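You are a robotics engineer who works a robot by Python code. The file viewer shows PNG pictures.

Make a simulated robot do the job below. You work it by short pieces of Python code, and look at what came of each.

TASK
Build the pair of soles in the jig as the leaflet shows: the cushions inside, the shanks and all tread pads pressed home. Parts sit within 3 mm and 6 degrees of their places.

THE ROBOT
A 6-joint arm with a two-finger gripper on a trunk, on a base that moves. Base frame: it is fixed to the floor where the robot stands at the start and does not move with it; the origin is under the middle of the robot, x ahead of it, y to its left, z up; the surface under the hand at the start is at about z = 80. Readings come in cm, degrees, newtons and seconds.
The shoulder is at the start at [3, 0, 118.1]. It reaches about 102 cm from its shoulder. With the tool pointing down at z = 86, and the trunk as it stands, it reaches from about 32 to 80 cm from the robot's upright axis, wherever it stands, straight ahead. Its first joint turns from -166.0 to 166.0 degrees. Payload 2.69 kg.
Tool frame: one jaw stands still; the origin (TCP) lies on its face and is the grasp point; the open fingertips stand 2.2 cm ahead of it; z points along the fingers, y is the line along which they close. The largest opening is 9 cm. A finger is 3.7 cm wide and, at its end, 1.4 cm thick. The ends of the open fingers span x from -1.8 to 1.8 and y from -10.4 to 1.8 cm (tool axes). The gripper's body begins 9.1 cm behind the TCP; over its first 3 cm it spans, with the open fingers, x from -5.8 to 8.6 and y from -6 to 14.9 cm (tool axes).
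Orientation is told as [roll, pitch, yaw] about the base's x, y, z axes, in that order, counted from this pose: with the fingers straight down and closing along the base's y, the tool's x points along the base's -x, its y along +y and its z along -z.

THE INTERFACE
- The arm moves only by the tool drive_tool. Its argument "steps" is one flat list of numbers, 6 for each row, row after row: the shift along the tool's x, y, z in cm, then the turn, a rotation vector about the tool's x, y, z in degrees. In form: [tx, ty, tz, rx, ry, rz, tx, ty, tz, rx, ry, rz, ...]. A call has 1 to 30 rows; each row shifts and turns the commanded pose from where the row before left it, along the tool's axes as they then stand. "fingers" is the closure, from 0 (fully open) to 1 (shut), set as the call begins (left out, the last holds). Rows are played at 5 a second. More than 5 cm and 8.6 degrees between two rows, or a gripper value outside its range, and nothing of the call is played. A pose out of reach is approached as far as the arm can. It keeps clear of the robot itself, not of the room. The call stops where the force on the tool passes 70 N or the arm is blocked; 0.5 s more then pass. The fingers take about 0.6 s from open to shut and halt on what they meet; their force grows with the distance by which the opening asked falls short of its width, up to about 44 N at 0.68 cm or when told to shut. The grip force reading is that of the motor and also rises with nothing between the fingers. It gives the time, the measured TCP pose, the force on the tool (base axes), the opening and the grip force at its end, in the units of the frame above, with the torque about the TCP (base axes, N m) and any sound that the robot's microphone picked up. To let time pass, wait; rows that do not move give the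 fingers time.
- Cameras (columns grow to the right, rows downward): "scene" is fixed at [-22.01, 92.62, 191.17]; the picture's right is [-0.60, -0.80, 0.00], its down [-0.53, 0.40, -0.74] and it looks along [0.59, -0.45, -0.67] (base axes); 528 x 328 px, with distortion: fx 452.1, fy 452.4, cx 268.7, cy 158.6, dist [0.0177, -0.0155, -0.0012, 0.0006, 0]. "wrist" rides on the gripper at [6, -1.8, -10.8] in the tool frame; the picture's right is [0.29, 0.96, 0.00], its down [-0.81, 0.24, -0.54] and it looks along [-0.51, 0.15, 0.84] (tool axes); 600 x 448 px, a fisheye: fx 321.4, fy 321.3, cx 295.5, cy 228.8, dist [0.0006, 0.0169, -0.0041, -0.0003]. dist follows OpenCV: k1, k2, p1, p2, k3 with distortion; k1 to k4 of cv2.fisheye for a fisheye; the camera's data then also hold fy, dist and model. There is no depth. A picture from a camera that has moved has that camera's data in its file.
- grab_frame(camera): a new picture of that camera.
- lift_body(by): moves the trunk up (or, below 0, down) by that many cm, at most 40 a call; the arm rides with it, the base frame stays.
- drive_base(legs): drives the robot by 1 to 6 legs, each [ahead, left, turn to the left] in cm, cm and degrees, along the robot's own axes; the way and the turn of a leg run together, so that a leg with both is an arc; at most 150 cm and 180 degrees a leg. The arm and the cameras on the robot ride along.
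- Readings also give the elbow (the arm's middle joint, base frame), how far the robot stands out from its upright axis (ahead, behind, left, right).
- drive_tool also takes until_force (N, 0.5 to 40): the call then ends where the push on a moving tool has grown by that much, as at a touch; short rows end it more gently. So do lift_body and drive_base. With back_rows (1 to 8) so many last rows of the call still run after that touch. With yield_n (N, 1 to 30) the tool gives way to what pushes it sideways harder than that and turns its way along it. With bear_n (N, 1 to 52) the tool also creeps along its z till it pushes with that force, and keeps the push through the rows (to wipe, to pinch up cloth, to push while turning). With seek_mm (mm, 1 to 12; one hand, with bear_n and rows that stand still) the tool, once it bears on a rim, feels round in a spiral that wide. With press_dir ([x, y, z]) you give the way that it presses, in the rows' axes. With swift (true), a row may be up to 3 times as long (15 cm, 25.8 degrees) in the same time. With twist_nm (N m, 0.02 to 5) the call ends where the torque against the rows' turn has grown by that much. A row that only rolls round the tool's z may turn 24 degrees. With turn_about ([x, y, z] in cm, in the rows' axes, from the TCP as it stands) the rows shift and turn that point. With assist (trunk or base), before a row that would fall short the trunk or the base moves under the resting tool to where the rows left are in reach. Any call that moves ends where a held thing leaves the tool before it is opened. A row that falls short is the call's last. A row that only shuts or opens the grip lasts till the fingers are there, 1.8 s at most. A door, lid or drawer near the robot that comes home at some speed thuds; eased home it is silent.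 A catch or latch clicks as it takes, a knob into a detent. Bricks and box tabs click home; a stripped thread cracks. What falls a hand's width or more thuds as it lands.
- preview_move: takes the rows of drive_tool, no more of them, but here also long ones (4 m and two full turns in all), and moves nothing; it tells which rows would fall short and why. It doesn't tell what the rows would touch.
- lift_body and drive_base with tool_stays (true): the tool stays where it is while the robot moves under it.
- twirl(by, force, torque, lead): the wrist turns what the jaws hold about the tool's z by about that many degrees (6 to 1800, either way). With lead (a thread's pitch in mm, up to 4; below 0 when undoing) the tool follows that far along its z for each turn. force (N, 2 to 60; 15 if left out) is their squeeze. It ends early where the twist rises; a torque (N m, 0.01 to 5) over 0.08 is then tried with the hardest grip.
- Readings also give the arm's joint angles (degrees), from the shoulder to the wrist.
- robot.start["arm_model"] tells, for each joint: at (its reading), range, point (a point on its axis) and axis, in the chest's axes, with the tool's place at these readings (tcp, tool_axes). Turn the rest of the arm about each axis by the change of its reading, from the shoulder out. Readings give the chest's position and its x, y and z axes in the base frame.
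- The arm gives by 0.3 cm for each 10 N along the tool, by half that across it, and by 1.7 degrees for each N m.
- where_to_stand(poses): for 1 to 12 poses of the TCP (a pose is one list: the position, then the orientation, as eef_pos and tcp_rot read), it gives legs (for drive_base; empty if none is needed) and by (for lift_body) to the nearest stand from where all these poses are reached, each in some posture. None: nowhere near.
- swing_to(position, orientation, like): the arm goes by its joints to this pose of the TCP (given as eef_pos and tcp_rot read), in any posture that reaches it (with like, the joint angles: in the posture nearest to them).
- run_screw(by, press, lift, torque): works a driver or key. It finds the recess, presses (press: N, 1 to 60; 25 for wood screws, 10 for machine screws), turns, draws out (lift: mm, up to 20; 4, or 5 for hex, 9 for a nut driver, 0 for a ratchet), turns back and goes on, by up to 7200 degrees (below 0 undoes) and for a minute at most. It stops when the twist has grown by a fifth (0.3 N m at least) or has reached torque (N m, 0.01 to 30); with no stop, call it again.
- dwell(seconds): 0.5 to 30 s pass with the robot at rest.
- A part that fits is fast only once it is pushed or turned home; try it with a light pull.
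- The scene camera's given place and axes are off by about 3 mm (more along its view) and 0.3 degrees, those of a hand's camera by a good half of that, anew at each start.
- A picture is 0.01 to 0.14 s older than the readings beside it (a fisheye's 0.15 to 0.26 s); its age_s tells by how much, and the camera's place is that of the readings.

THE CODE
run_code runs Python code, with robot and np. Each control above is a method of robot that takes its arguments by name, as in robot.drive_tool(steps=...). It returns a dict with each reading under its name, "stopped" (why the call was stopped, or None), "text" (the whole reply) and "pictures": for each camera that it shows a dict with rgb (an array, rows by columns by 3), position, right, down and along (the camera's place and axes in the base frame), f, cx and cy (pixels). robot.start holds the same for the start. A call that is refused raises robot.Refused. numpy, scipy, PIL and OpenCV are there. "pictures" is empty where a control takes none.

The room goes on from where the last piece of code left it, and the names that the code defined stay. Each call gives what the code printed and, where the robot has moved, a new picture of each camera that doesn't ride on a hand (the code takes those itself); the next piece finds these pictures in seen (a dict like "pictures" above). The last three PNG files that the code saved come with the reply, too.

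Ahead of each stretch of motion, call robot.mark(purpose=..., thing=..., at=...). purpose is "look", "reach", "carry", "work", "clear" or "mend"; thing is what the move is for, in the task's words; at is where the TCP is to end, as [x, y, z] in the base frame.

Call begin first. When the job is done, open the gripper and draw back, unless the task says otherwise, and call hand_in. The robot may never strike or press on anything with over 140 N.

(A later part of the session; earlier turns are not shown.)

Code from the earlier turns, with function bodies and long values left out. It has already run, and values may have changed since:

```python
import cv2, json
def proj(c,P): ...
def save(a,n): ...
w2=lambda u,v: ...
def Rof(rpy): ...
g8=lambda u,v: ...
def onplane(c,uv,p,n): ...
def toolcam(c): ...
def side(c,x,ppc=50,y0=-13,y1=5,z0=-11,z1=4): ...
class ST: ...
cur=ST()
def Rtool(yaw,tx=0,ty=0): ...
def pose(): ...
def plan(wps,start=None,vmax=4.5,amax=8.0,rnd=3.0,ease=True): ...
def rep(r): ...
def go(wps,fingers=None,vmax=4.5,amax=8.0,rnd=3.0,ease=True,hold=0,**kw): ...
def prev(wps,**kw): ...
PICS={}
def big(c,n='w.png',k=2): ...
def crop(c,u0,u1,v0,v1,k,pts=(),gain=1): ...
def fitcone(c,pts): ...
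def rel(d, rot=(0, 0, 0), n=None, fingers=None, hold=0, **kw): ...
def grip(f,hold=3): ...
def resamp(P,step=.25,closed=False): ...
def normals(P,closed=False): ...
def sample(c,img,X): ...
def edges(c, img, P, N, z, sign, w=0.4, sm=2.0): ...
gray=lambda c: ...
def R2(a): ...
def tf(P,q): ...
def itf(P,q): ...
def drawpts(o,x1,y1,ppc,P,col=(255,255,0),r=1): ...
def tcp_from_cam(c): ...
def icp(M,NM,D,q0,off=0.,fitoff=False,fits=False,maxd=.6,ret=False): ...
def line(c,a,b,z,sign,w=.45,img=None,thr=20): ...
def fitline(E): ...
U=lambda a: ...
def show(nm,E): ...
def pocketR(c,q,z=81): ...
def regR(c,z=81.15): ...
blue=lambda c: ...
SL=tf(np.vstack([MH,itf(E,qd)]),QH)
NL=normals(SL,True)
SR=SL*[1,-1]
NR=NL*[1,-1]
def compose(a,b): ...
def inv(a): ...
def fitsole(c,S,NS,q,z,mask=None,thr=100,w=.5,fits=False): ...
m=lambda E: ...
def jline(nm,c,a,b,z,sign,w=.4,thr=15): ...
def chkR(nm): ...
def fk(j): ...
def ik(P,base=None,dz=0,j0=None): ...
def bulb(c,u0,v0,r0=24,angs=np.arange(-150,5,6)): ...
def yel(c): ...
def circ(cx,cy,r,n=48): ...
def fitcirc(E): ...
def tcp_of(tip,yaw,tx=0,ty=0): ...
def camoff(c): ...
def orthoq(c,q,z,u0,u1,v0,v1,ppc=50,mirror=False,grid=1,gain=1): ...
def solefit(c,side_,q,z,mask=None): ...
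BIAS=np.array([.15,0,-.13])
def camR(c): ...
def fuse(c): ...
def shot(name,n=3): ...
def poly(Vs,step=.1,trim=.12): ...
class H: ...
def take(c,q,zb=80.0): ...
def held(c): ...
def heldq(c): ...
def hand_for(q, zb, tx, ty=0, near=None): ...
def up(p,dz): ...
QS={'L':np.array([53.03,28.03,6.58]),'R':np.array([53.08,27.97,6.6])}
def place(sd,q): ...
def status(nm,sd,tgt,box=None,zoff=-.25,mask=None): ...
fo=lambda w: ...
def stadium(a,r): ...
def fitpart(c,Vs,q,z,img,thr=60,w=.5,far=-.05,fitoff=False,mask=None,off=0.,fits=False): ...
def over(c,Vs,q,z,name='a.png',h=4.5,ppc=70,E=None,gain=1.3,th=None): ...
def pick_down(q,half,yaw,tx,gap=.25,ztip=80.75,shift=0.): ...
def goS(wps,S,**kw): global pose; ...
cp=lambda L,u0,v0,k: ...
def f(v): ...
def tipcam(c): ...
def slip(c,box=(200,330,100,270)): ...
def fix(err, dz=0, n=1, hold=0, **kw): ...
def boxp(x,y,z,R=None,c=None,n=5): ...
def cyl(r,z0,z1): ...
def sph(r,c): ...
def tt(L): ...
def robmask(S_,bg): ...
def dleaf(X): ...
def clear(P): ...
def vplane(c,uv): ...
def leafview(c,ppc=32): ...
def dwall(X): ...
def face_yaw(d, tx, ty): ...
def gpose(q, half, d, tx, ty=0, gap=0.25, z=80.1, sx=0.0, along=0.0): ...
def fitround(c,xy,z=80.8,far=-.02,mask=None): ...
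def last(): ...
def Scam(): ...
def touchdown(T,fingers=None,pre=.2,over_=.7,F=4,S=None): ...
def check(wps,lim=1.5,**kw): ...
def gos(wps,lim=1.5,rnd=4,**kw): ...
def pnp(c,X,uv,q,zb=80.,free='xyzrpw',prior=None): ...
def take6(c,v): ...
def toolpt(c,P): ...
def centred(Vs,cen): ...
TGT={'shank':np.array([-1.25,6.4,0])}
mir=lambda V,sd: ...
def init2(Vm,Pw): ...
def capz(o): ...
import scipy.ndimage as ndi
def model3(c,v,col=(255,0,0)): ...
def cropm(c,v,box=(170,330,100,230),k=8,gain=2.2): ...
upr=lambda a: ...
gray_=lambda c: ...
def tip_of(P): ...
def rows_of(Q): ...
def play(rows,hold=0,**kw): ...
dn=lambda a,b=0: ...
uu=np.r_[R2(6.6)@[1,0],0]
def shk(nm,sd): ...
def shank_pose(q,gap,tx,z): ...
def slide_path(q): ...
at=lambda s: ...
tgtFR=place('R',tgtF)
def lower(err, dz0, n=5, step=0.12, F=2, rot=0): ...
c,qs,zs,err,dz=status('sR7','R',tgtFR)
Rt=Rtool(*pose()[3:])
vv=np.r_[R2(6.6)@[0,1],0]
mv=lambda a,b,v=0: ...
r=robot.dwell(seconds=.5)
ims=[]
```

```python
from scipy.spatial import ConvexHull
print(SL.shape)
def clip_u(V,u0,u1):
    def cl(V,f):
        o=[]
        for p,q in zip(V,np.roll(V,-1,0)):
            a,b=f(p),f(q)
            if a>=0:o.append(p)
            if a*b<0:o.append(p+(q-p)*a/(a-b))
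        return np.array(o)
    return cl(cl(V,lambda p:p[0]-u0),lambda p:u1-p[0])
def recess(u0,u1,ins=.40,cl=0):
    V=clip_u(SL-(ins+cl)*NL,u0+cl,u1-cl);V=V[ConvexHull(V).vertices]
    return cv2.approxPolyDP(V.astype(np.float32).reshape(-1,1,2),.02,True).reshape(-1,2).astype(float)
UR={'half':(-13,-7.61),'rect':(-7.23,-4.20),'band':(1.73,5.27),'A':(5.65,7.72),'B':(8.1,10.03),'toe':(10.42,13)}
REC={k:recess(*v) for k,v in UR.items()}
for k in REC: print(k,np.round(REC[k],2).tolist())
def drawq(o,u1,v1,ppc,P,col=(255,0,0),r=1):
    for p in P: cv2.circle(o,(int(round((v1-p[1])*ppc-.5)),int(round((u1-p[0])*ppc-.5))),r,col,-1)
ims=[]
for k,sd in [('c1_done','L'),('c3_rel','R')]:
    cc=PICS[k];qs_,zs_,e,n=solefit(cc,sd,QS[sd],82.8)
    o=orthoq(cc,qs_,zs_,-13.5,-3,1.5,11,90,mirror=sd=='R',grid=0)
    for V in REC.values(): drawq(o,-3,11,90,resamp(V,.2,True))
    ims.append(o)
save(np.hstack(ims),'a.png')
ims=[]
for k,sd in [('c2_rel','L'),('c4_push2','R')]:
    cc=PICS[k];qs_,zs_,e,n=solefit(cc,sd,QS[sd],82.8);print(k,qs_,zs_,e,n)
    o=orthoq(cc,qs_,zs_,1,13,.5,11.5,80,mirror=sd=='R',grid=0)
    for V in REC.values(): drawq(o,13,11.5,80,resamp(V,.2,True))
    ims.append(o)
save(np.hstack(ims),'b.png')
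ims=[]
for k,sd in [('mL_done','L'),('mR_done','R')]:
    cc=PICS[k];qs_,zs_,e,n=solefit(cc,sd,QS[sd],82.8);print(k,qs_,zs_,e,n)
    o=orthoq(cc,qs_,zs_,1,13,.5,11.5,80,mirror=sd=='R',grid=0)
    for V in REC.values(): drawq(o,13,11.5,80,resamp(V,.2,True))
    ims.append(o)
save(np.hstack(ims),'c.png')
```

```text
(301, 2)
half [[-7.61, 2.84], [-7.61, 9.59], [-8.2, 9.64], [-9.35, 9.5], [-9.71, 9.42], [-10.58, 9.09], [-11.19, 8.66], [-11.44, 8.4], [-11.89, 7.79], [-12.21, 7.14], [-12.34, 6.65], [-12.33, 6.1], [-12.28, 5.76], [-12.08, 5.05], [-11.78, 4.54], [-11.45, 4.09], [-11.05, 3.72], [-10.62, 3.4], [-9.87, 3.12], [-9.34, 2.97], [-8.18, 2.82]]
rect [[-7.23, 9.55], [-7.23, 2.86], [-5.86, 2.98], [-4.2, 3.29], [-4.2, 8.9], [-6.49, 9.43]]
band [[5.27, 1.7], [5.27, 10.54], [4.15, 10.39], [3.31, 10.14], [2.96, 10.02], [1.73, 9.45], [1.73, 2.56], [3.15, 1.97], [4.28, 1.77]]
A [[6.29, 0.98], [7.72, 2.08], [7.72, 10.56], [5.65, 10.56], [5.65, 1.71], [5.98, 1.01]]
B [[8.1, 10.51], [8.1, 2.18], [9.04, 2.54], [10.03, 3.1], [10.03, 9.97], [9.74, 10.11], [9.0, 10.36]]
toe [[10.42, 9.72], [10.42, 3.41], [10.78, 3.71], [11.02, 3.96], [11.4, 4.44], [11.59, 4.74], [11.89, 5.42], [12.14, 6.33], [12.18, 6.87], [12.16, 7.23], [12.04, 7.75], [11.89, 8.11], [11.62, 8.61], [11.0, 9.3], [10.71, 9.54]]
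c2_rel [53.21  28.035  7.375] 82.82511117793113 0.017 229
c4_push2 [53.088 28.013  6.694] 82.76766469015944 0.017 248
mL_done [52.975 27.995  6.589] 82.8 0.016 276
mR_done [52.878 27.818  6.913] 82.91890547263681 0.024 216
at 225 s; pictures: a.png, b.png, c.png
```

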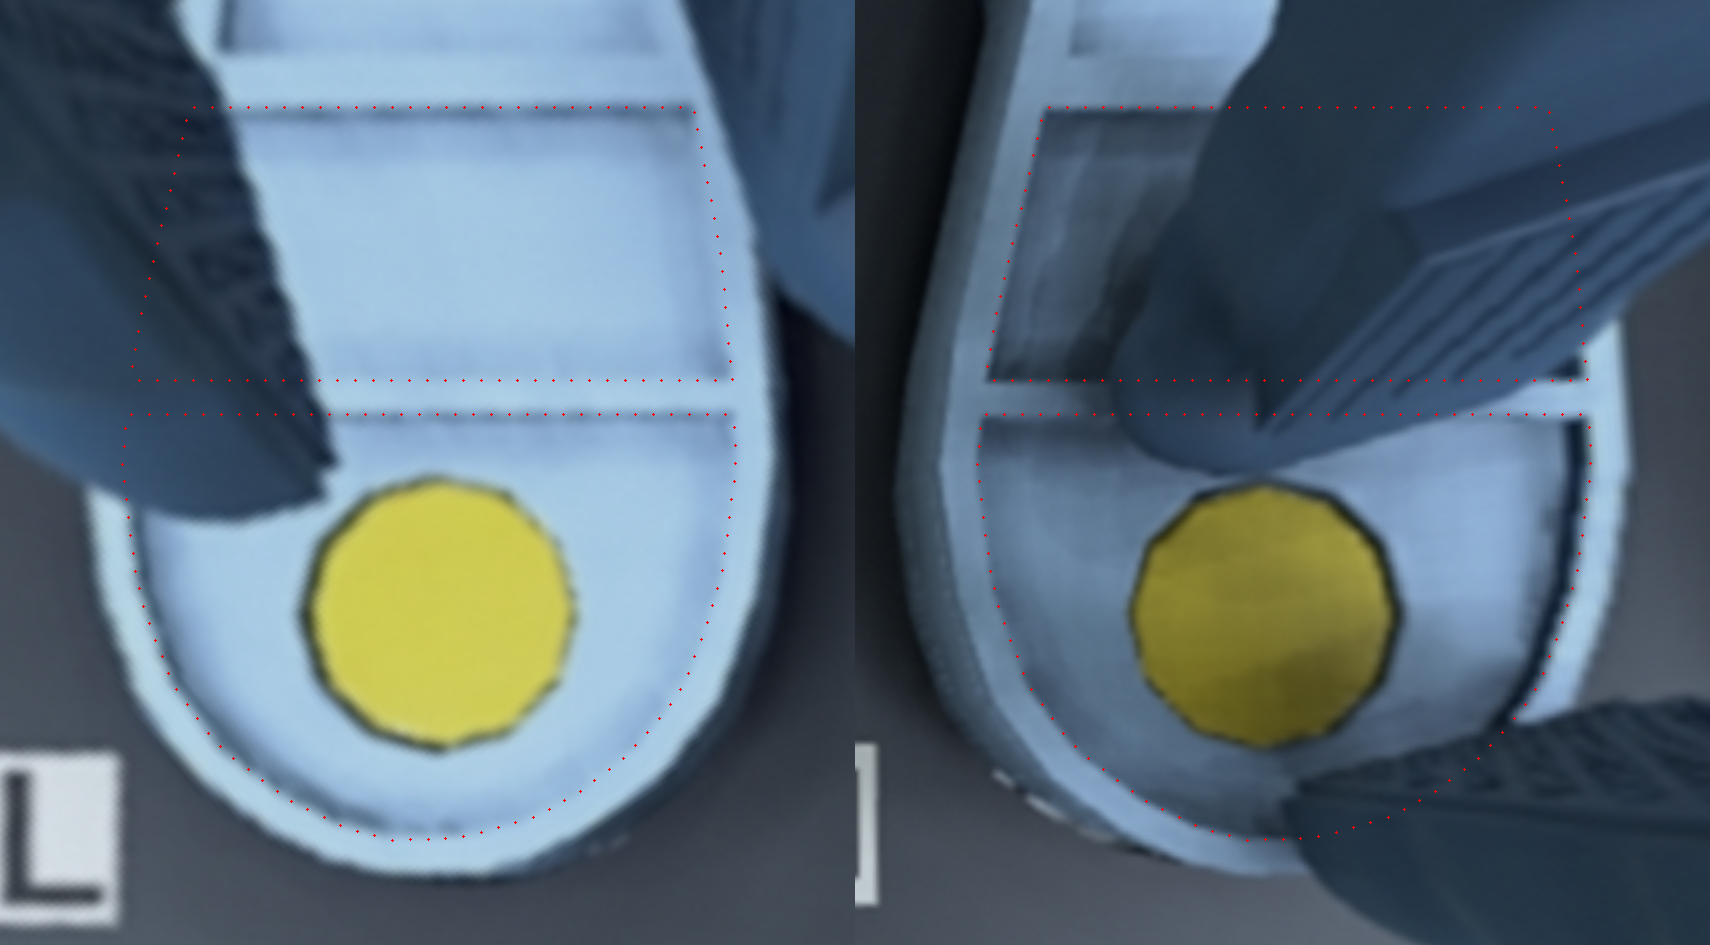

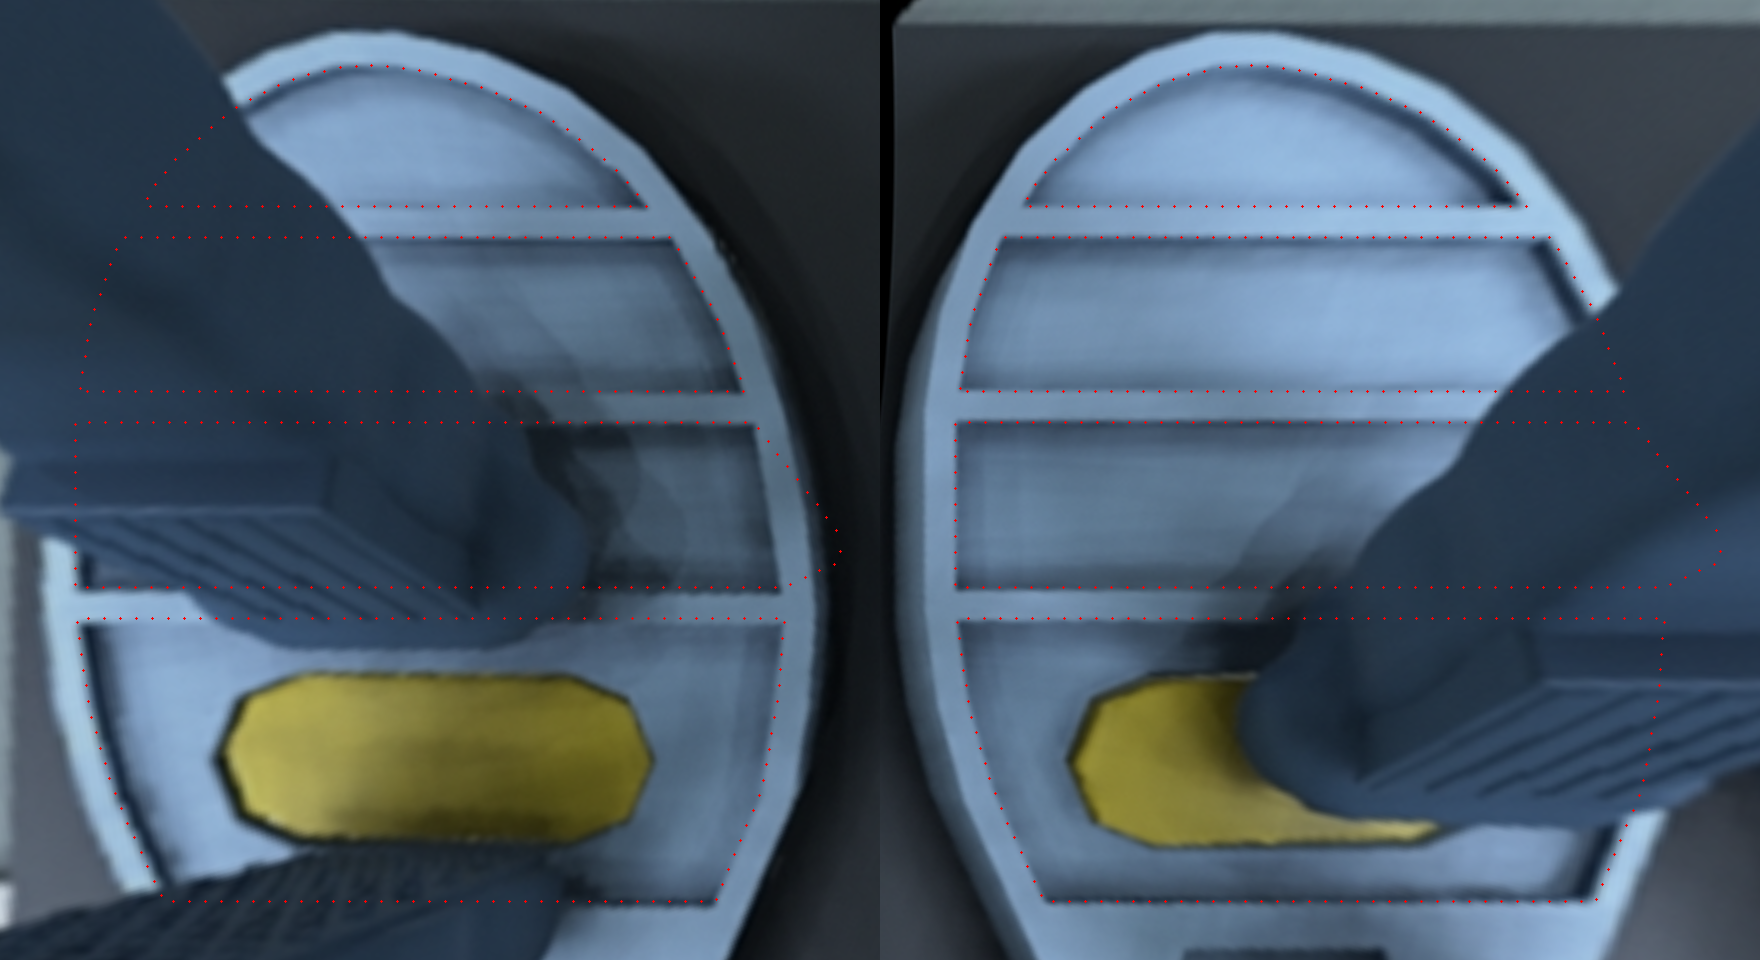

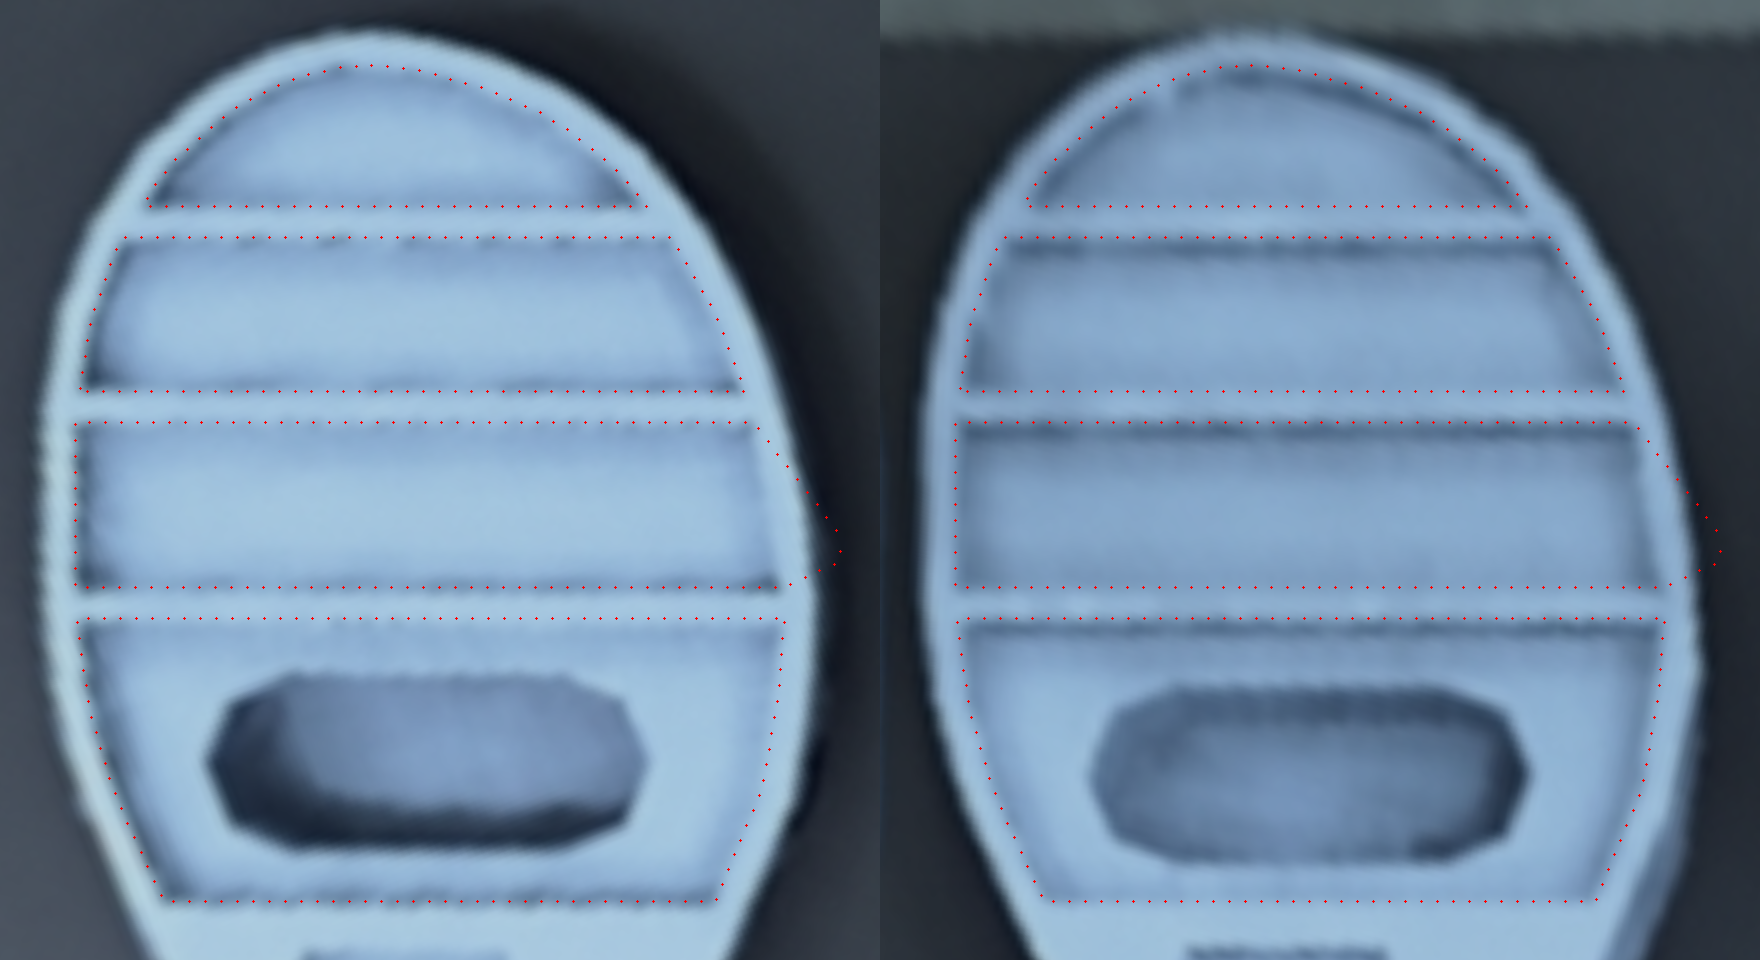

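```python
REC['A']=np.array([[5.63,1.72],[7.71,2.06],[7.71,10.56],[5.63,10.56]]);REC['band']=recess(1.71,5.25);REC['B']=recess(8.09,10.02)
def inset(V,d):
    V=np.array(V,float);a=(V[:,0]*np.roll(V[:,1],-1)-V[:,1]*np.roll(V[:,0],-1)).sum()
    if a<0: V=V[::-1]
    T=np.roll(V,-1,0)-V;T/=np.linalg.norm(T,axis=1)[:,None];N=np.c_[T[:,1],-T[:,0]];Np=np.roll(N,1,0)
    return V-d*(N+Np)/(1+(N*Np).sum(1))[:,None]
PM={}
for k,V in REC.items():
    V=inset(V,.045);cen=(V.min(0)+V.max(0))/2;PM[k]=V-cen;TGT[k]=np.r_[cen,0];print(k,np.round(cen,2),np.round(np.ptp(V,axis=0),2))
ORANGE=('band','toe')
padimg=lambda c,k:-c['rgb'][...,2 if k in ORANGE else 0].astype(float)
def fitpad(c,k,sd,q,zb=80.,h=.8,w=.5,thr=120,mask=None,img=None,fitoff=False,ret=False):
    Mp,NM=poly(mir(PM[k],sd),.08,.1);q=np.array(q,float);img=padimg(c,k) if img is None else img;off=0
    for ww in (w,.25,.15):
        P=tf(Mp,q);N=NM@R2(q[2]).T;v=P-np.array(c['position'])[:2];far=(N*v).sum(1)>0
        E=np.zeros_like(P);s=np.zeros(len(P))
        for m,z in ((far,zb+h),(~far,zb)):
            if m.any(): E[m],s[m],_=edges(c,img,P[m],N[m],z,-1,ww,sm=1.5)
        X=np.c_[E,np.where(far,zb+h,zb)];ok=(s>thr)&~onfinger(c,X)
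        if mask is not None: ok&=mask(E)
        x,e,n=icp(Mp,NM,E[ok],q,0,fitoff=fitoff);q=x[:3]
    return (x,e,n,X[ok]) if ret else (x,e,n)
def onfinger(c,X):
    # rough image-space masks of both fingers
    uv=proj(c,X);m=np.zeros((448,600),np.uint8)
    cv2.fillPoly(m,[np.array([[306,158],[330,162],[348,190],[358,232],[384,240],[432,400],[420,448],[277,448],[278,290],[282,220]])],1)
    o=c['opening'];tc=toolcam(c);k=capz(o);pv=np.array([0,-4.5,-8.7]);d=(k-pv)/np.linalg.norm(k-pv);nn=np.array([0,d[2],-d[1]])
    pts=[k+d*a+nn*b+[x,0,0] for a,b,xs in [(0,1.1,1.4),(0,-1.2,1.4),(1.15,0,1.4),(.8,.8,1.4),(.8,-.8,1.4),(0,0,2.35),(.7,0,2.05),(0,.8,2.05),(-2.5,1.05,2),(-8,1.3,2.3),(-8,-1.6,2.3),(-2,-1.3,2.2)] for x in (-xs,xs)]
    hull=cv2.convexHull(proj(tc,np.array(pts)).astype(np.int32));cv2.fillPoly(m,[hull],1)
    i=np.clip(np.nan_to_num(uv).round().astype(int),0,[599,447]);return m[i[:,1],i[:,0]]>0
def showpad(c,k,sd,q,zb=80.,h=.8,X=None,k_=6,pad=14,gain=1.5,extra=None):
    V=resamp(tf(mir(PM[k],sd),q),.2,True);A=proj(c,np.c_[V,np.full(len(V),zb)]);B=proj(c,np.c_[V,np.full(len(V),zb+h)])
    u0,v0=np.maximum(np.vstack([A,B]).min(0).astype(int)-pad,0);u1,v1=np.vstack([A,B]).max(0).astype(int)+pad
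    a=cv2.resize(c['rgb'][v0:v1,u0:u1],None,fx=k_,fy=k_,interpolation=cv2.INTER_CUBIC);a=np.clip(a*float(gain),0,255).astype(np.uint8)
    for Pp,col in ((A,(255,0,0)),(B,(0,255,0)))+(((proj(c,X),(255,255,0)),) if X is not None else ())+(((proj(c,extra),(255,0,255)),) if extra is not None else ()):
        for p in Pp: cv2.circle(a,(int((p[0]-u0+.5)*k_),int((p[1]-v0+.5)*k_)),1 if col==(255,255,0) else 2,col,-1)
    return a
def hs(ims):
    h=max(i.shape[0] for i in ims);return np.hstack([np.pad(i,((0,h-i.shape[0]),(0,4),(0,0))) for i in ims])
ims=[];QP={}
for nm,k,sd,q in [('sR2','toe','L',(47.5,-3.1,191.5)),('sR2','rect','R',(47.5,-16.3,174.4)),('sR1','B','L',(53.85,-17.7,1))]:
    cc=PICS[nm]
    for h in (.6,.7,.8,.9):
        x,e,n,X=fitpad(cc,k,sd,q,80,h,ret=True,fitoff=True);print(k,h,x,e,n)
    x,e,n,X=fitpad(cc,k,sd,q,ret=True);QP[k+sd]=x[:3];ims.append(showpad(cc,k,sd,x[:3],X=X))
save(hs(ims),'a.png')
```

```text
half [-9.97  6.23] [4.63 6.73]
rect [-5.71  6.2 ] [2.94 6.58]
band [3.48 6.12] [3.45 8.74]
A [6.67 6.14] [1.99 8.74]
B [9.06 6.35] [1.84 8.21]
toe [11.3   6.57] [1.67 6.13]
toe 0.6 [ 47.41   -3.274 190.113   0.01    1.   ] 0.015 130
toe 0.7 [ 47.392  -3.275 190.072  -0.008   1.   ] 0.015 130
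toe 0.8 [ 47.373  -3.282 190.14   -0.025   1.   ] 0.016 128
toe 0.9 [ 47.355  -3.288 190.145  -0.041   1.   ] 0.016 129
rect 0.6 [ 47.385 -16.321 174.619  -0.006   1.   ] 0.023 142
rect 0.7 [ 47.362 -16.284 174.721  -0.036   1.   ] 0.023 137
rect 0.8 [ 47.339 -16.22  174.901  -0.071   1.   ] 0.027 151
rect 0.9 [ 47.331 -16.085 174.767  -0.087   1.   ] 0.025 144
B 0.6 [ 53.564 -17.361   0.859   0.137   1.   ] 0.027 68
B 0.7 [ 53.571 -17.249   0.968   0.14    1.   ] 0.016 96
B 0.8 [ 53.602 -17.991   0.773   0.14    1.   ] 0.005 112
B 0.9 [ 53.619 -17.973   0.755   0.14    1.   ] 0.005 121
at 225 s; pictures: a.png
```

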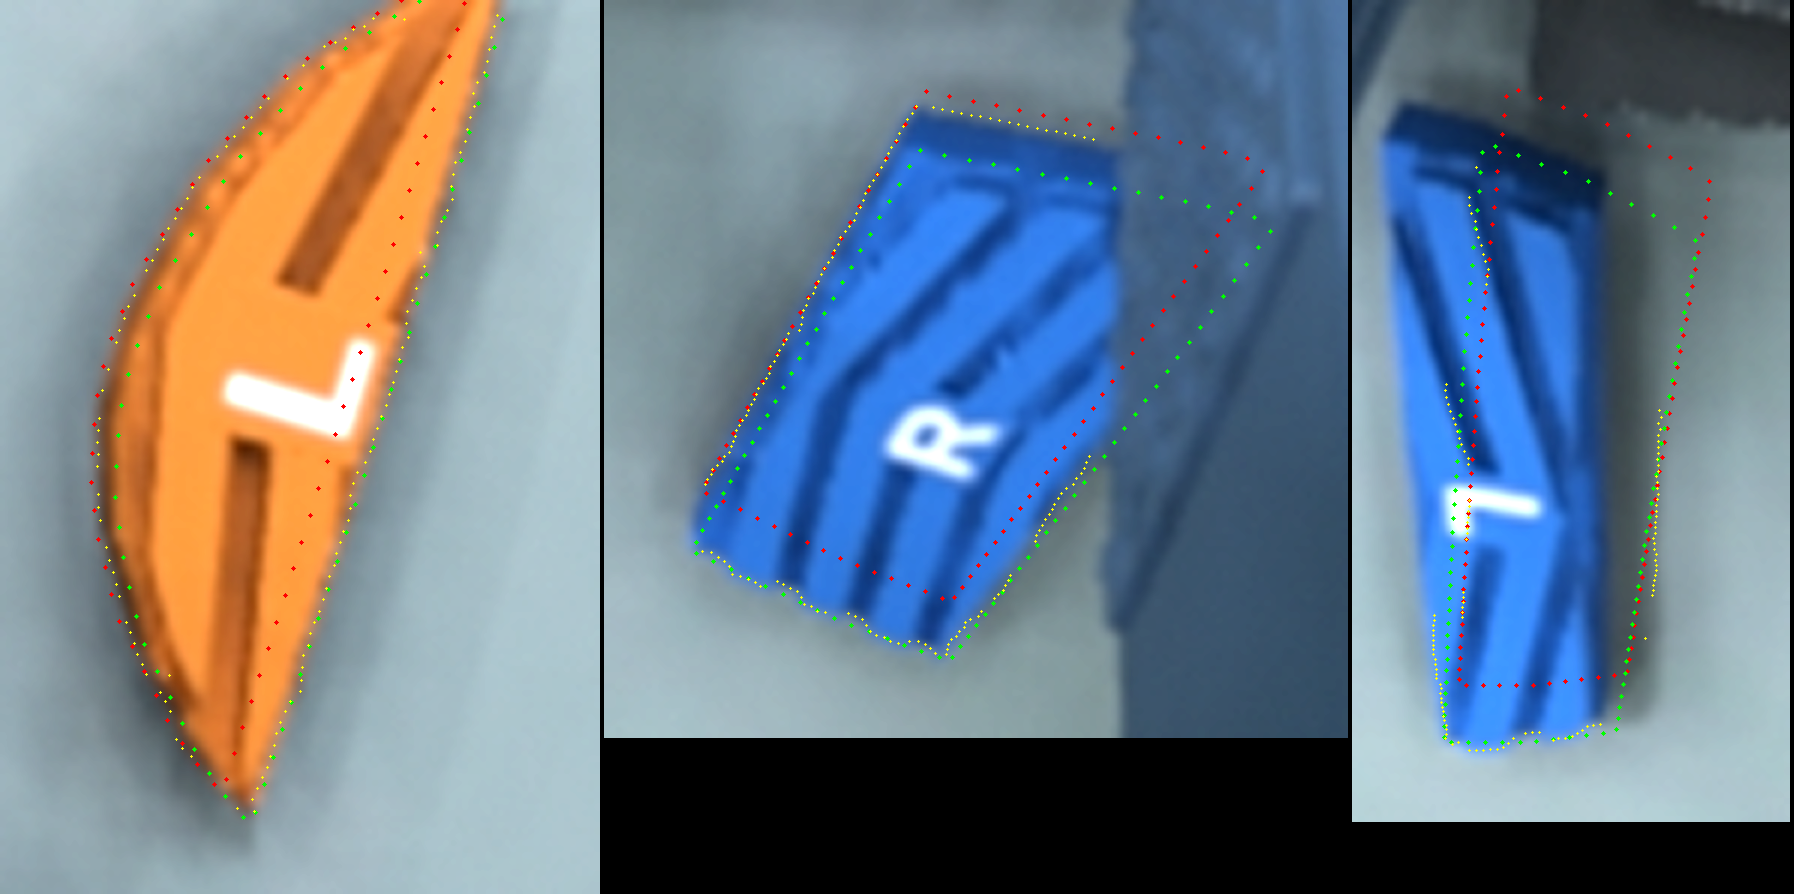

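```python
def padmask(c,k):
    a=c['rgb'].astype(float);R_,G_,B_=a[...,0],a[...,1],a[...,2]
    m=((R_>1.5*B_+15)&(R_>1.25*G_)) if k in ORANGE else ((B_>2.7*R_)&(B_>1.55*G_))
    return ndi.binary_fill_holes(ndi.binary_closing(m,iterations=1))
def coarse(c,k,sd,q,zb=80.,h=.7,span=1.2,ang=12):
    m=padmask(c,k);V=mir(PM[k],sd);ppc=12;hh=7.5
    xs=q[0]+(np.arange(int(2*hh*ppc))+.5)/ppc-hh;ys=q[1]+(np.arange(int(2*hh*ppc))+.5)/ppc-hh
    X=np.stack(list(np.meshgrid(xs,ys,indexing='ij'))+[np.full((len(xs),len(ys)),zb+h/2)],-1);uv=proj(c,X).astype(np.float32)
    o=cv2.remap(m.astype(np.float32)*2-1,uv[...,0],uv[...,1],cv2.INTER_LINEAR,borderValue=0);o[onfinger(c,X.reshape(-1,3)).reshape(o.shape)]=0
    best=(-1e9,);n=int(span*ppc)
    for a in np.arange(-ang,ang+.1,1.5):
        t=np.zeros((o.shape[0]-2*n,o.shape[1]-2*n),np.float32);W=(V@R2(q[2]+a).T+hh)*ppc-n-.5
        cv2.fillPoly(t,[np.round(W[:,::-1]*16).astype(np.int32)],1,shift=4);r=cv2.matchTemplate(o,t,cv2.TM_CCORR);i,j=np.unravel_index(r.argmax(),r.shape)
        if r.max()>best[0]: best=(r.max(),q[0]+(i-n)/ppc,q[1]+(j-n)/ppc,q[2]+a,r.max()/t.sum())
    return np.array(best[1:4]),round(float(best[4]),2)
ims=[]
for nm,k,sd,q in [('sR2','toe','L',(47.5,-3.1,191.5)),('sR2','rect','R',(47.5,-16.3,174.4)),('sR1','B','L',(53.85,-17.7,1)),('sR0','band','L',(87.3,-15,115))]:
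    cc=PICS[nm];q,sc=coarse(cc,k,sd,q);print(k,q,sc)
    for h in (.5,.6,.7,.8):
        x,e,n,X=fitpad(cc,k,sd,q,80,h,ret=True,fitoff=True,w=.3);print(k,h,x,e,n)
    x,e,n,X=fitpad(cc,k,sd,q,h=.6,ret=True,w=.3);QP[k+sd]=x[:3];ims.append(showpad(cc,k,sd,x[:3],h=.6,X=X))
save(hs(ims[:3]),'a.png');save(ims[3],'b.png')
```

```text
toe [ 47.41666667  -3.18333333 190.        ] 0.96
toe 0.5 [ 47.428  -3.267 190.109   0.026   1.   ] 0.015 130
toe 0.6 [ 47.41   -3.272 190.094   0.01    1.   ] 0.015 130
toe 0.7 [ 47.392  -3.277 190.079  -0.007   1.   ] 0.015 130
toe 0.8 [ 47.373  -3.281 190.122  -0.025   1.   ] 0.016 128
rect [ 47.41666667 -16.38333333 175.9       ] 0.86
rect 0.5 [ 47.41  -16.359 174.576   0.026   1.   ] 0.023 139
rect 0.6 [ 47.384 -16.321 174.606  -0.006   1.   ] 0.023 142
rect 0.7 [ 47.361 -16.284 174.712  -0.036   1.   ] 0.023 136
rect 0.8 [ 47.339 -16.215 174.899  -0.07    1.   ] 0.027 151
B [ 53.26666667 -17.78333333   1.        ] 0.88
B 0.5 [ 53.291 -17.881   0.781  -0.009   1.   ] 0.023 107
B 0.6 [ 53.307 -17.722   0.796  -0.024   1.   ] 0.022 111
B 0.7 [ 53.322 -17.687   0.72   -0.047   1.   ] 0.021 116
B 0.8 [ 53.336 -17.65    0.751  -0.068   1.   ] 0.019 115
band [ 87.88333333 -14.58333333 116.5       ] 0.85
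band 0.5 [ 87.597 -14.834 117.401   0.015   1.   ] 0.02 138
band 0.6 [ 87.524 -14.823 117.373  -0.031   1.   ] 0.021 143
band 0.7 [ 87.781 -14.655 117.347  -0.062   1.   ] 0.021 130
band 0.8 [ 87.846 -14.574 117.328  -0.103   1.   ] 0.02 135
at 225 s; pictures: a.png, b.png
```

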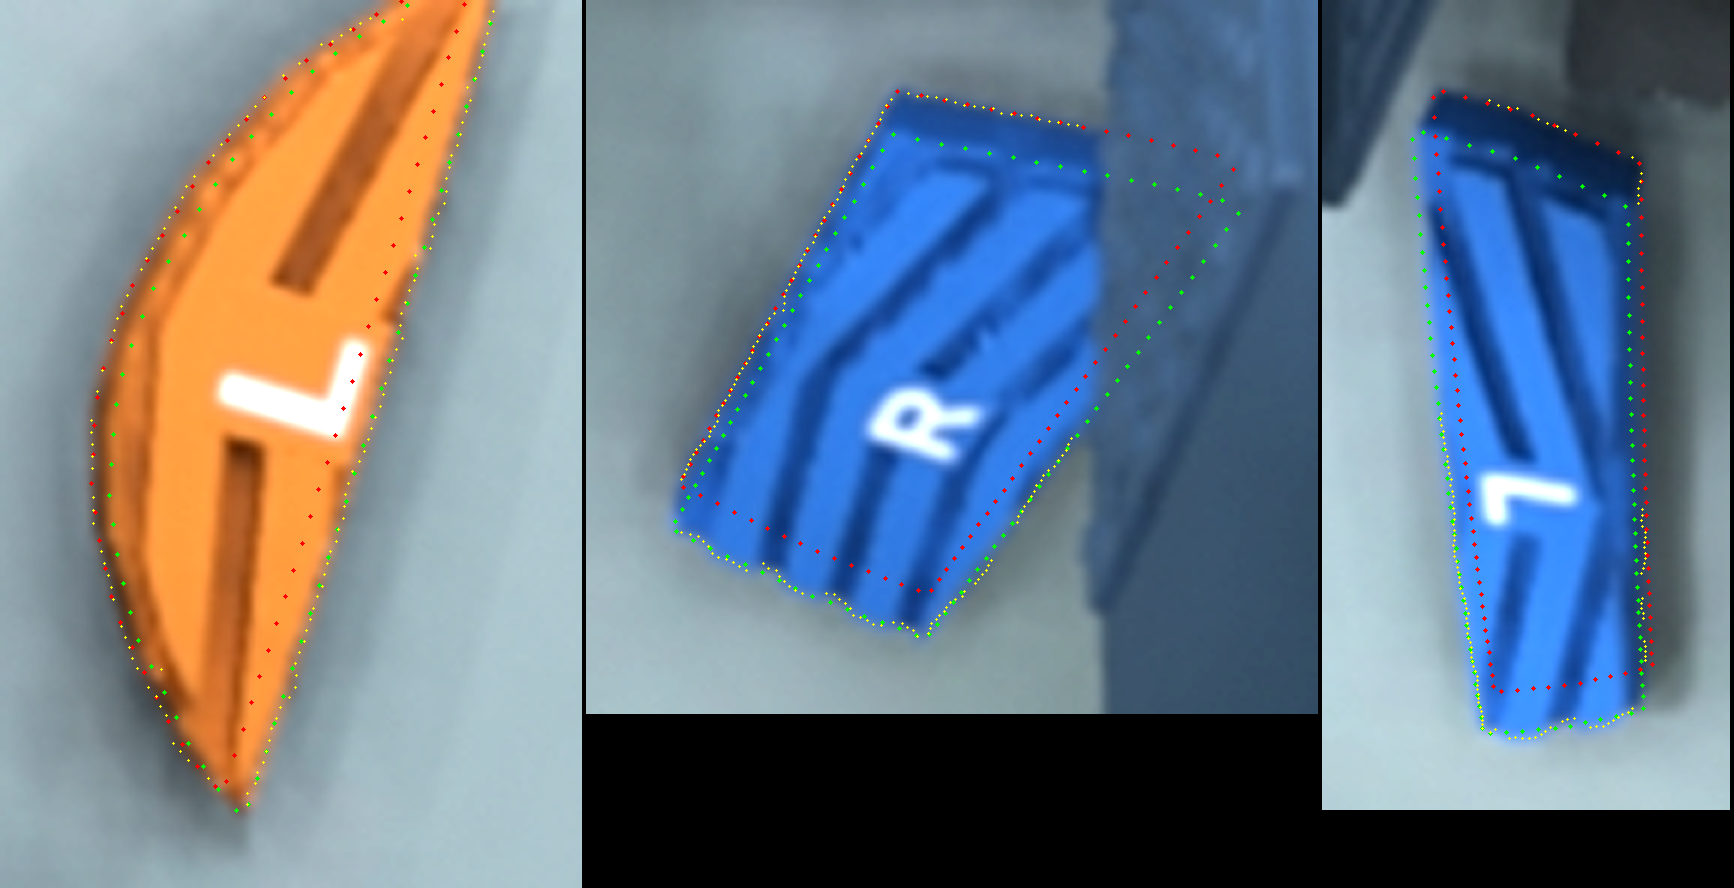

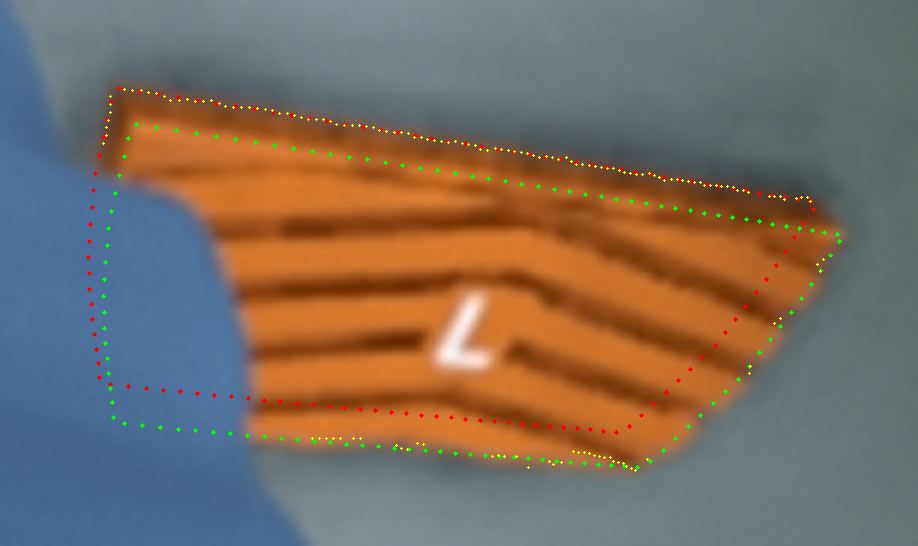

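```python
cap2=lambda o:capz(o)+[0,0,.2]
def tilt_for(o,h):
    k=cap2(o);f=lambda t:((2.2-k[2])*np.cos(t)+k[1]*np.sin(t)-.98)+h   # tip height over capsule bottom = h
    from scipy.optimize import brentq
    return -np.degrees(brentq(f,-.2,.8))
def ocont(w,tx): return .13+w*np.cos(np.radians(tx))+.98*np.cos(np.radians(23-tx))-1.08
def grasp(k,sd,q,fixed,h=.22,gap=.15,ty=0,near=None,dv=0):
    V=mir(PM[k],sd);w=np.ptp(V[:,0]);tx=-10
    for i in range(3): tx=tilt_for(ocont(w,tx),h)
    sg=1 if fixed=='front' else -1;vc=dv+(V[np.abs(V[:,0]+sg*w/2)<.06,1].mean() if k in('half','toe') else 0)
    p=tf([[sg*(w/2+.13+gap+(.6-h)*np.tan(np.radians(-tx))),vc]],q)[0];yaw=q[2]-90*sg
    yaw+=360*round(((cur.yaw if near is None else near)-yaw)/360)
    return np.r_[np.r_[p,80+h]-Rtool(yaw,tx,ty)@[0,0,2.2]-BIAS,yaw,tx,ty],ocont(w,tx)
def solefit2(c,sd,q=None,z=82.8):
    S,NS=(SL,NL) if sd=='L' else (SR,NR);q=np.array(QS[sd] if q is None else q,float)
    img=np.minimum(c['rgb'][...,0],c['rgb'][...,2]).astype(float);pm=ndi.binary_dilation(padmask(c,'rect')|padmask(c,'toe'),iterations=4)
    def run(q,z,w,fits):
        for ww in (w,.2):
            P=tf(S,q);N=NS@R2(q[2]).T;E,s,t=edges(c,blue(c),P,N,z,-1,ww);X=np.c_[P,np.full(len(P),z)]
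            i=np.clip(np.nan_to_num(proj(c,X)).round().astype(int),0,[599,447]);ok=(s>100)&~pm[i[:,1],i[:,0]]&~onfinger(c,X)
            x,e,n=icp(S,NS,E[ok],q,0,fits=fits);q=x[:3]
        return x,e,n
    x,e,n=run(q,z,.5,True);zz=c['position'][2]-(c['position'][2]-z)/x[4];zz=float(np.clip(zz,82.6,83.0))
    x,e,n=run(x[:3],zz,.3,False);return x[:3],zz,e,n
print(solefit2(PICS['sR9'],'R'),solefit2(PICS['sB11'],'L'))
for k in PM: print(k,[np.round(v,2) for v in grasp(k,'L',np.zeros(3),'front',near=0)])
T,oc=grasp('rect','R',QP['rectR'],'front',near=80);print(T,oc)
robot.mark(purpose='reach',thing='right heel block pad',at=list(map(float,T[:3])))
P=pose()
gos([up(P,3.5)+[0,-1,0,10,0,0],[50,0,91,0,-6,0],up(T,6)+[0,2,0,-12,0,0],up(T,2.0)],fingers=fo(oc+.6),hold=2,amax=8.3)
c=shot('rR0');q,sc=coarse(c,'rect','R',QP['rectR']);x,e,n,X=fitpad(c,'rect','R',q,h=.6,ret=True,w=.3);print(q,sc,x,e,n);QP['rectR']=x[:3]
save(showpad(c,'rect','R',x[:3],h=.6,X=X,pad=40,k_=5),'a.png')
```

```text
(array([52.865, 27.867,  6.729]), 82.77303168984729, 0.019, 213) (array([52.783, 27.825,  7.393]), 82.8, 0.025, 181)
half [array([  2.24,  -0.06,  82.54, -90.  ,  -6.52,   0.  ]), np.float64(4.51)]
rect [array([  1.33,  -0.  ,  82.52, -90.  ,  -8.7 ,   0.  ]), np.float64(2.79)]
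band [array([  1.62,  -0.  ,  82.53, -90.  ,  -7.44,   0.  ]), np.float64(3.32)]
A [array([  0.69,  -0.  ,  82.49, -90.  , -13.9 ,   0.  ]), np.float64(1.77)]
B [array([  0.57,  -0.  ,  82.47, -90.  , -15.29,   0.  ]), np.float64(1.59)]
toe [array([  0.43,  -0.  ,  82.45, -90.  , -17.14,   0.  ]), np.float64(1.4)]
[ 45.76839487 -16.18683105  82.52466877  84.548       -8.70306068   0.        ] 2.7899158519653344
rows 23 leaf 11.6 lamp wall 5.7 cam ikerr 0 jmin [ -25.1   14.6  110.    -2.9   40.9 -103.1] jmax [ 20.6  25.3 117.4   8.2  54.2 110. ]
t 230.5 pose [ 45.9  -15.99  84.42  84.69  -8.7    0.1 ] F [0.3, 0.1, 0.0] M [-0.01, 0.02, 0.0] open 3.42 0.0 j [20.1, 22.9, 0.0, 116.4, -3.1, 49.1, -102.6] stop None
   >> mean force: [0.09, -0.26, -0.31]
   >> joints allow a turn about the tool's z of: [270.0, -70.0]
[ 47.55366667 -15.91033333 174.548     ] 0.9 [ 47.573 -15.971 174.635   0.      1.   ] 0.026 116
at 231 s; pictures: scene, a.png
```

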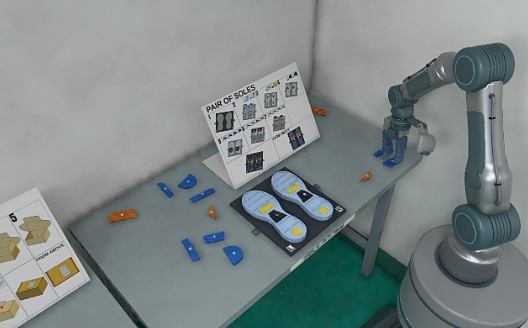

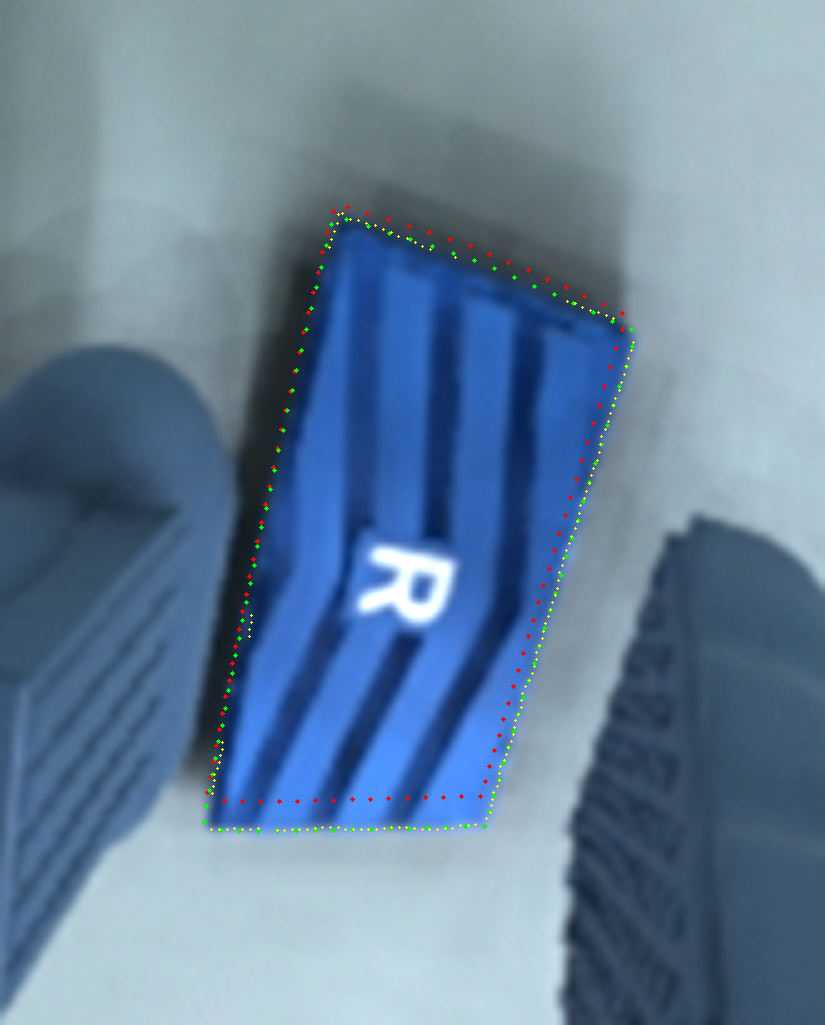

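```python
def descend(T,pre=.2,F=3,top=None):
    # from the present hover to the table; the last row is a small preload
    S=Scam();h0=S[2]-T[2];Q=[S]
    for h in ([h0*.55] if h0>1.6 else [])+[.65,.35,.1,-.15,-.4,-.65]: Q.append(up(T,h))
    Q.append(up(Q[-1],-pre));r=play(rows_of(Q),until_force=F,back_rows=1);print('z over plan',round(pose()[2]-T[2],2));return r
def seize(nm,k,sd,q,oc,sq=.33,hold=3):
    grip(fo(oc-sq),hold);c=shot(nm);zb=toolpt(c,cap2(c['opening']))[2]-.98
    x,e,n,X=fitpad(c,k,sd,q,zb=float(np.clip(zb,79.8,80.15)),h=.6,ret=True,w=.4);print('capsule bottom',round(zb,2),'tip',round(tipcam(c)[2],2),x,e,n)
    zb=float(np.clip(zb,79.8,80.15));take(c,x[:3],zb);H.k=k;H.sd=sd;save(showpad(c,k,sd,x[:3],zb=zb,h=.6,X=X,pad=30,k_=4),'a.png');return c
T,oc=grasp('rect','R',QP['rectR'],'front')
descend(T)
assert abs(pose()[2]-T[2])<.3
c=seize('rR1','rect','R',QP['rectR'],oc)
```

```text
t 232.7 pose [ 46.05 -15.89  82.42  84.7   -8.7    0.  ] F [-0.2, -0.8, 0.5] M [-0.01, -0.08, -0.04] open 3.39 0.3 j [19.9, 25.1, 0.0, 117.0, -3.1, 46.2, -102.3] stop stopped in row 8: the force on the tool changed by as much as was asked; the commanded pose now lies on the row's line, as far along as the tool got
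   >> joints allow a turn about the tool's z of: [270.0, -70.0]
   >> stopped in row 8: the force on the tool changed by as much as was asked; the commanded pose now lies on the row's line, as far along as the tool got
z over plan -0.1
t 233.6 pose [ 46.07 -15.9   82.39  84.7   -8.8   -0.  ] F [0.2, -0.6, 1.4] M [-0.07, -0.03, 0.0] open 2.74 17.4 j [19.9, 25.2, 0.0, 116.9, -3.1, 46.3, -102.3] stop None
   >> mean force: [-0.1, 0.12, 0.67]
   >> joints allow a turn about the tool's z of: [270.0, -70.0]
capsule bottom 79.86 tip 80.07 [ 47.454 -15.854 174.594   0.      1.   ] 0.021 75
at 234 s; pictures: scene, a.png
```

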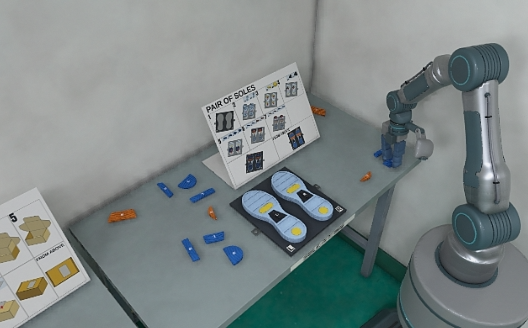

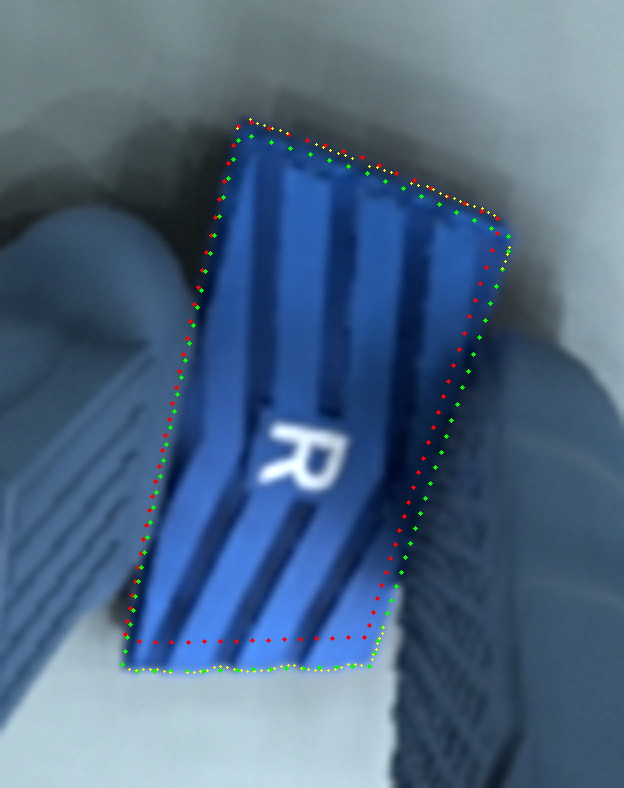

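```python
def stat(nm,box=None,ppc=80):
    c=shot(nm);sd=H.sd;tgt=place(sd,TGT[H.k]);qs,zs,e,n=solefit2(c,sd);qh,zh=heldq(c);rq=compose(inv(qs),qh);rq[2]=(rq[2]+180)%360-180
    p,R=held(c);print('sole',qs,round(zs,2),e,n,'| err',np.round(rq-tgt,3),'bottom over rim',round(zh-zs,2),'tilt',np.round(np.degrees(R[2,:2]),1))
    V=resamp(mir(PM[H.k],sd),.2,True);A=proj(c,p+np.c_[V,np.zeros(len(V))]@R.T);B=proj(c,p+np.c_[V,np.full(len(V),.6)]@R.T)
    W=resamp(tf(mir(REC[H.k],sd),qs),.2,True);C_=proj(c,np.c_[W,np.full(len(W),zs)]);al=np.vstack([A,B,C_]);k_=4
    u0,v0=np.maximum(al.min(0).astype(int)-30,0);u1,v1=al.max(0).astype(int)+30
    a=cv2.resize(c['rgb'][v0:v1,u0:u1],None,fx=k_,fy=k_,interpolation=cv2.INTER_CUBIC);a=np.clip(a*1.3,0,255).astype(np.uint8);b=a.copy()
    for Pp,col in ((A,(255,0,0)),(B,(0,255,0)),(C_,(255,255,0))):
        for p_ in Pp: cv2.circle(a,(int((p_[0]-u0+.5)*k_),int((p_[1]-v0+.5)*k_)),2,col,-1)
    save(hs([a,b]),'a.png');return c,qs,zs,rq-tgt,zh-zs
def carry(near,via=(),hov=.9,zc=89.,tx=None,ty=0,**kw):
    P=pose();T=hand_for(compose(QS[H.sd],place(H.sd,TGT[H.k])),82.8,P[4] if tx is None else tx,ty,near=near)
    d=T-P;L=np.linalg.norm(d[:2]);f=min(.2,3/L)
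    a=P+d*f*.6;a[2]=zc-1;b=T-d*f;b[2]=zc
    W=[up(P,1.5),a]+[np.array(v,float) for v in via]+[b,up(T,hov)]
    return T,W
T,W=carry(-83);print(np.round(T,2))
robot.mark(purpose='carry',thing='right heel block pad',at=list(map(float,T[:3])))
gos(W,hold=2,amax=8.3)
c,qs,zs,err,dz=stat('rR2')
```

```text
[ 49.23  21.48  85.32 -83.31  -8.8    0.  ]
rows 23 leaf 16.0 lamp wall 5.9 cam ikerr 0 jmin [ -27.7   13.1  115.3   -5.6   33.9 -102.4] jmax [ 20.   25.6 123.5  12.8  53.8 115.5]
t 239.6 pose [ 49.11  21.47  86.24 -83.3   -8.9    0.  ] F [0.1, -0.6, 0.7] M [0.0, -0.01, 0.02] open 2.74 16.9 j [-27.9, 19.3, 0.0, 118.6, -5.7, 33.8, 115.7] stop None
   >> mean force: [0.2, -0.03, -0.14]
   >> joints allow a turn about the tool's z of: [50.0, -280.0]
sole [53.148 27.893  5.428] 82.69 0.03 174 | err [-0.057 -0.02   1.188] bottom over rim 1.1 tilt [ 0.  -0.1]
at 240 s; pictures: scene, a.png
```

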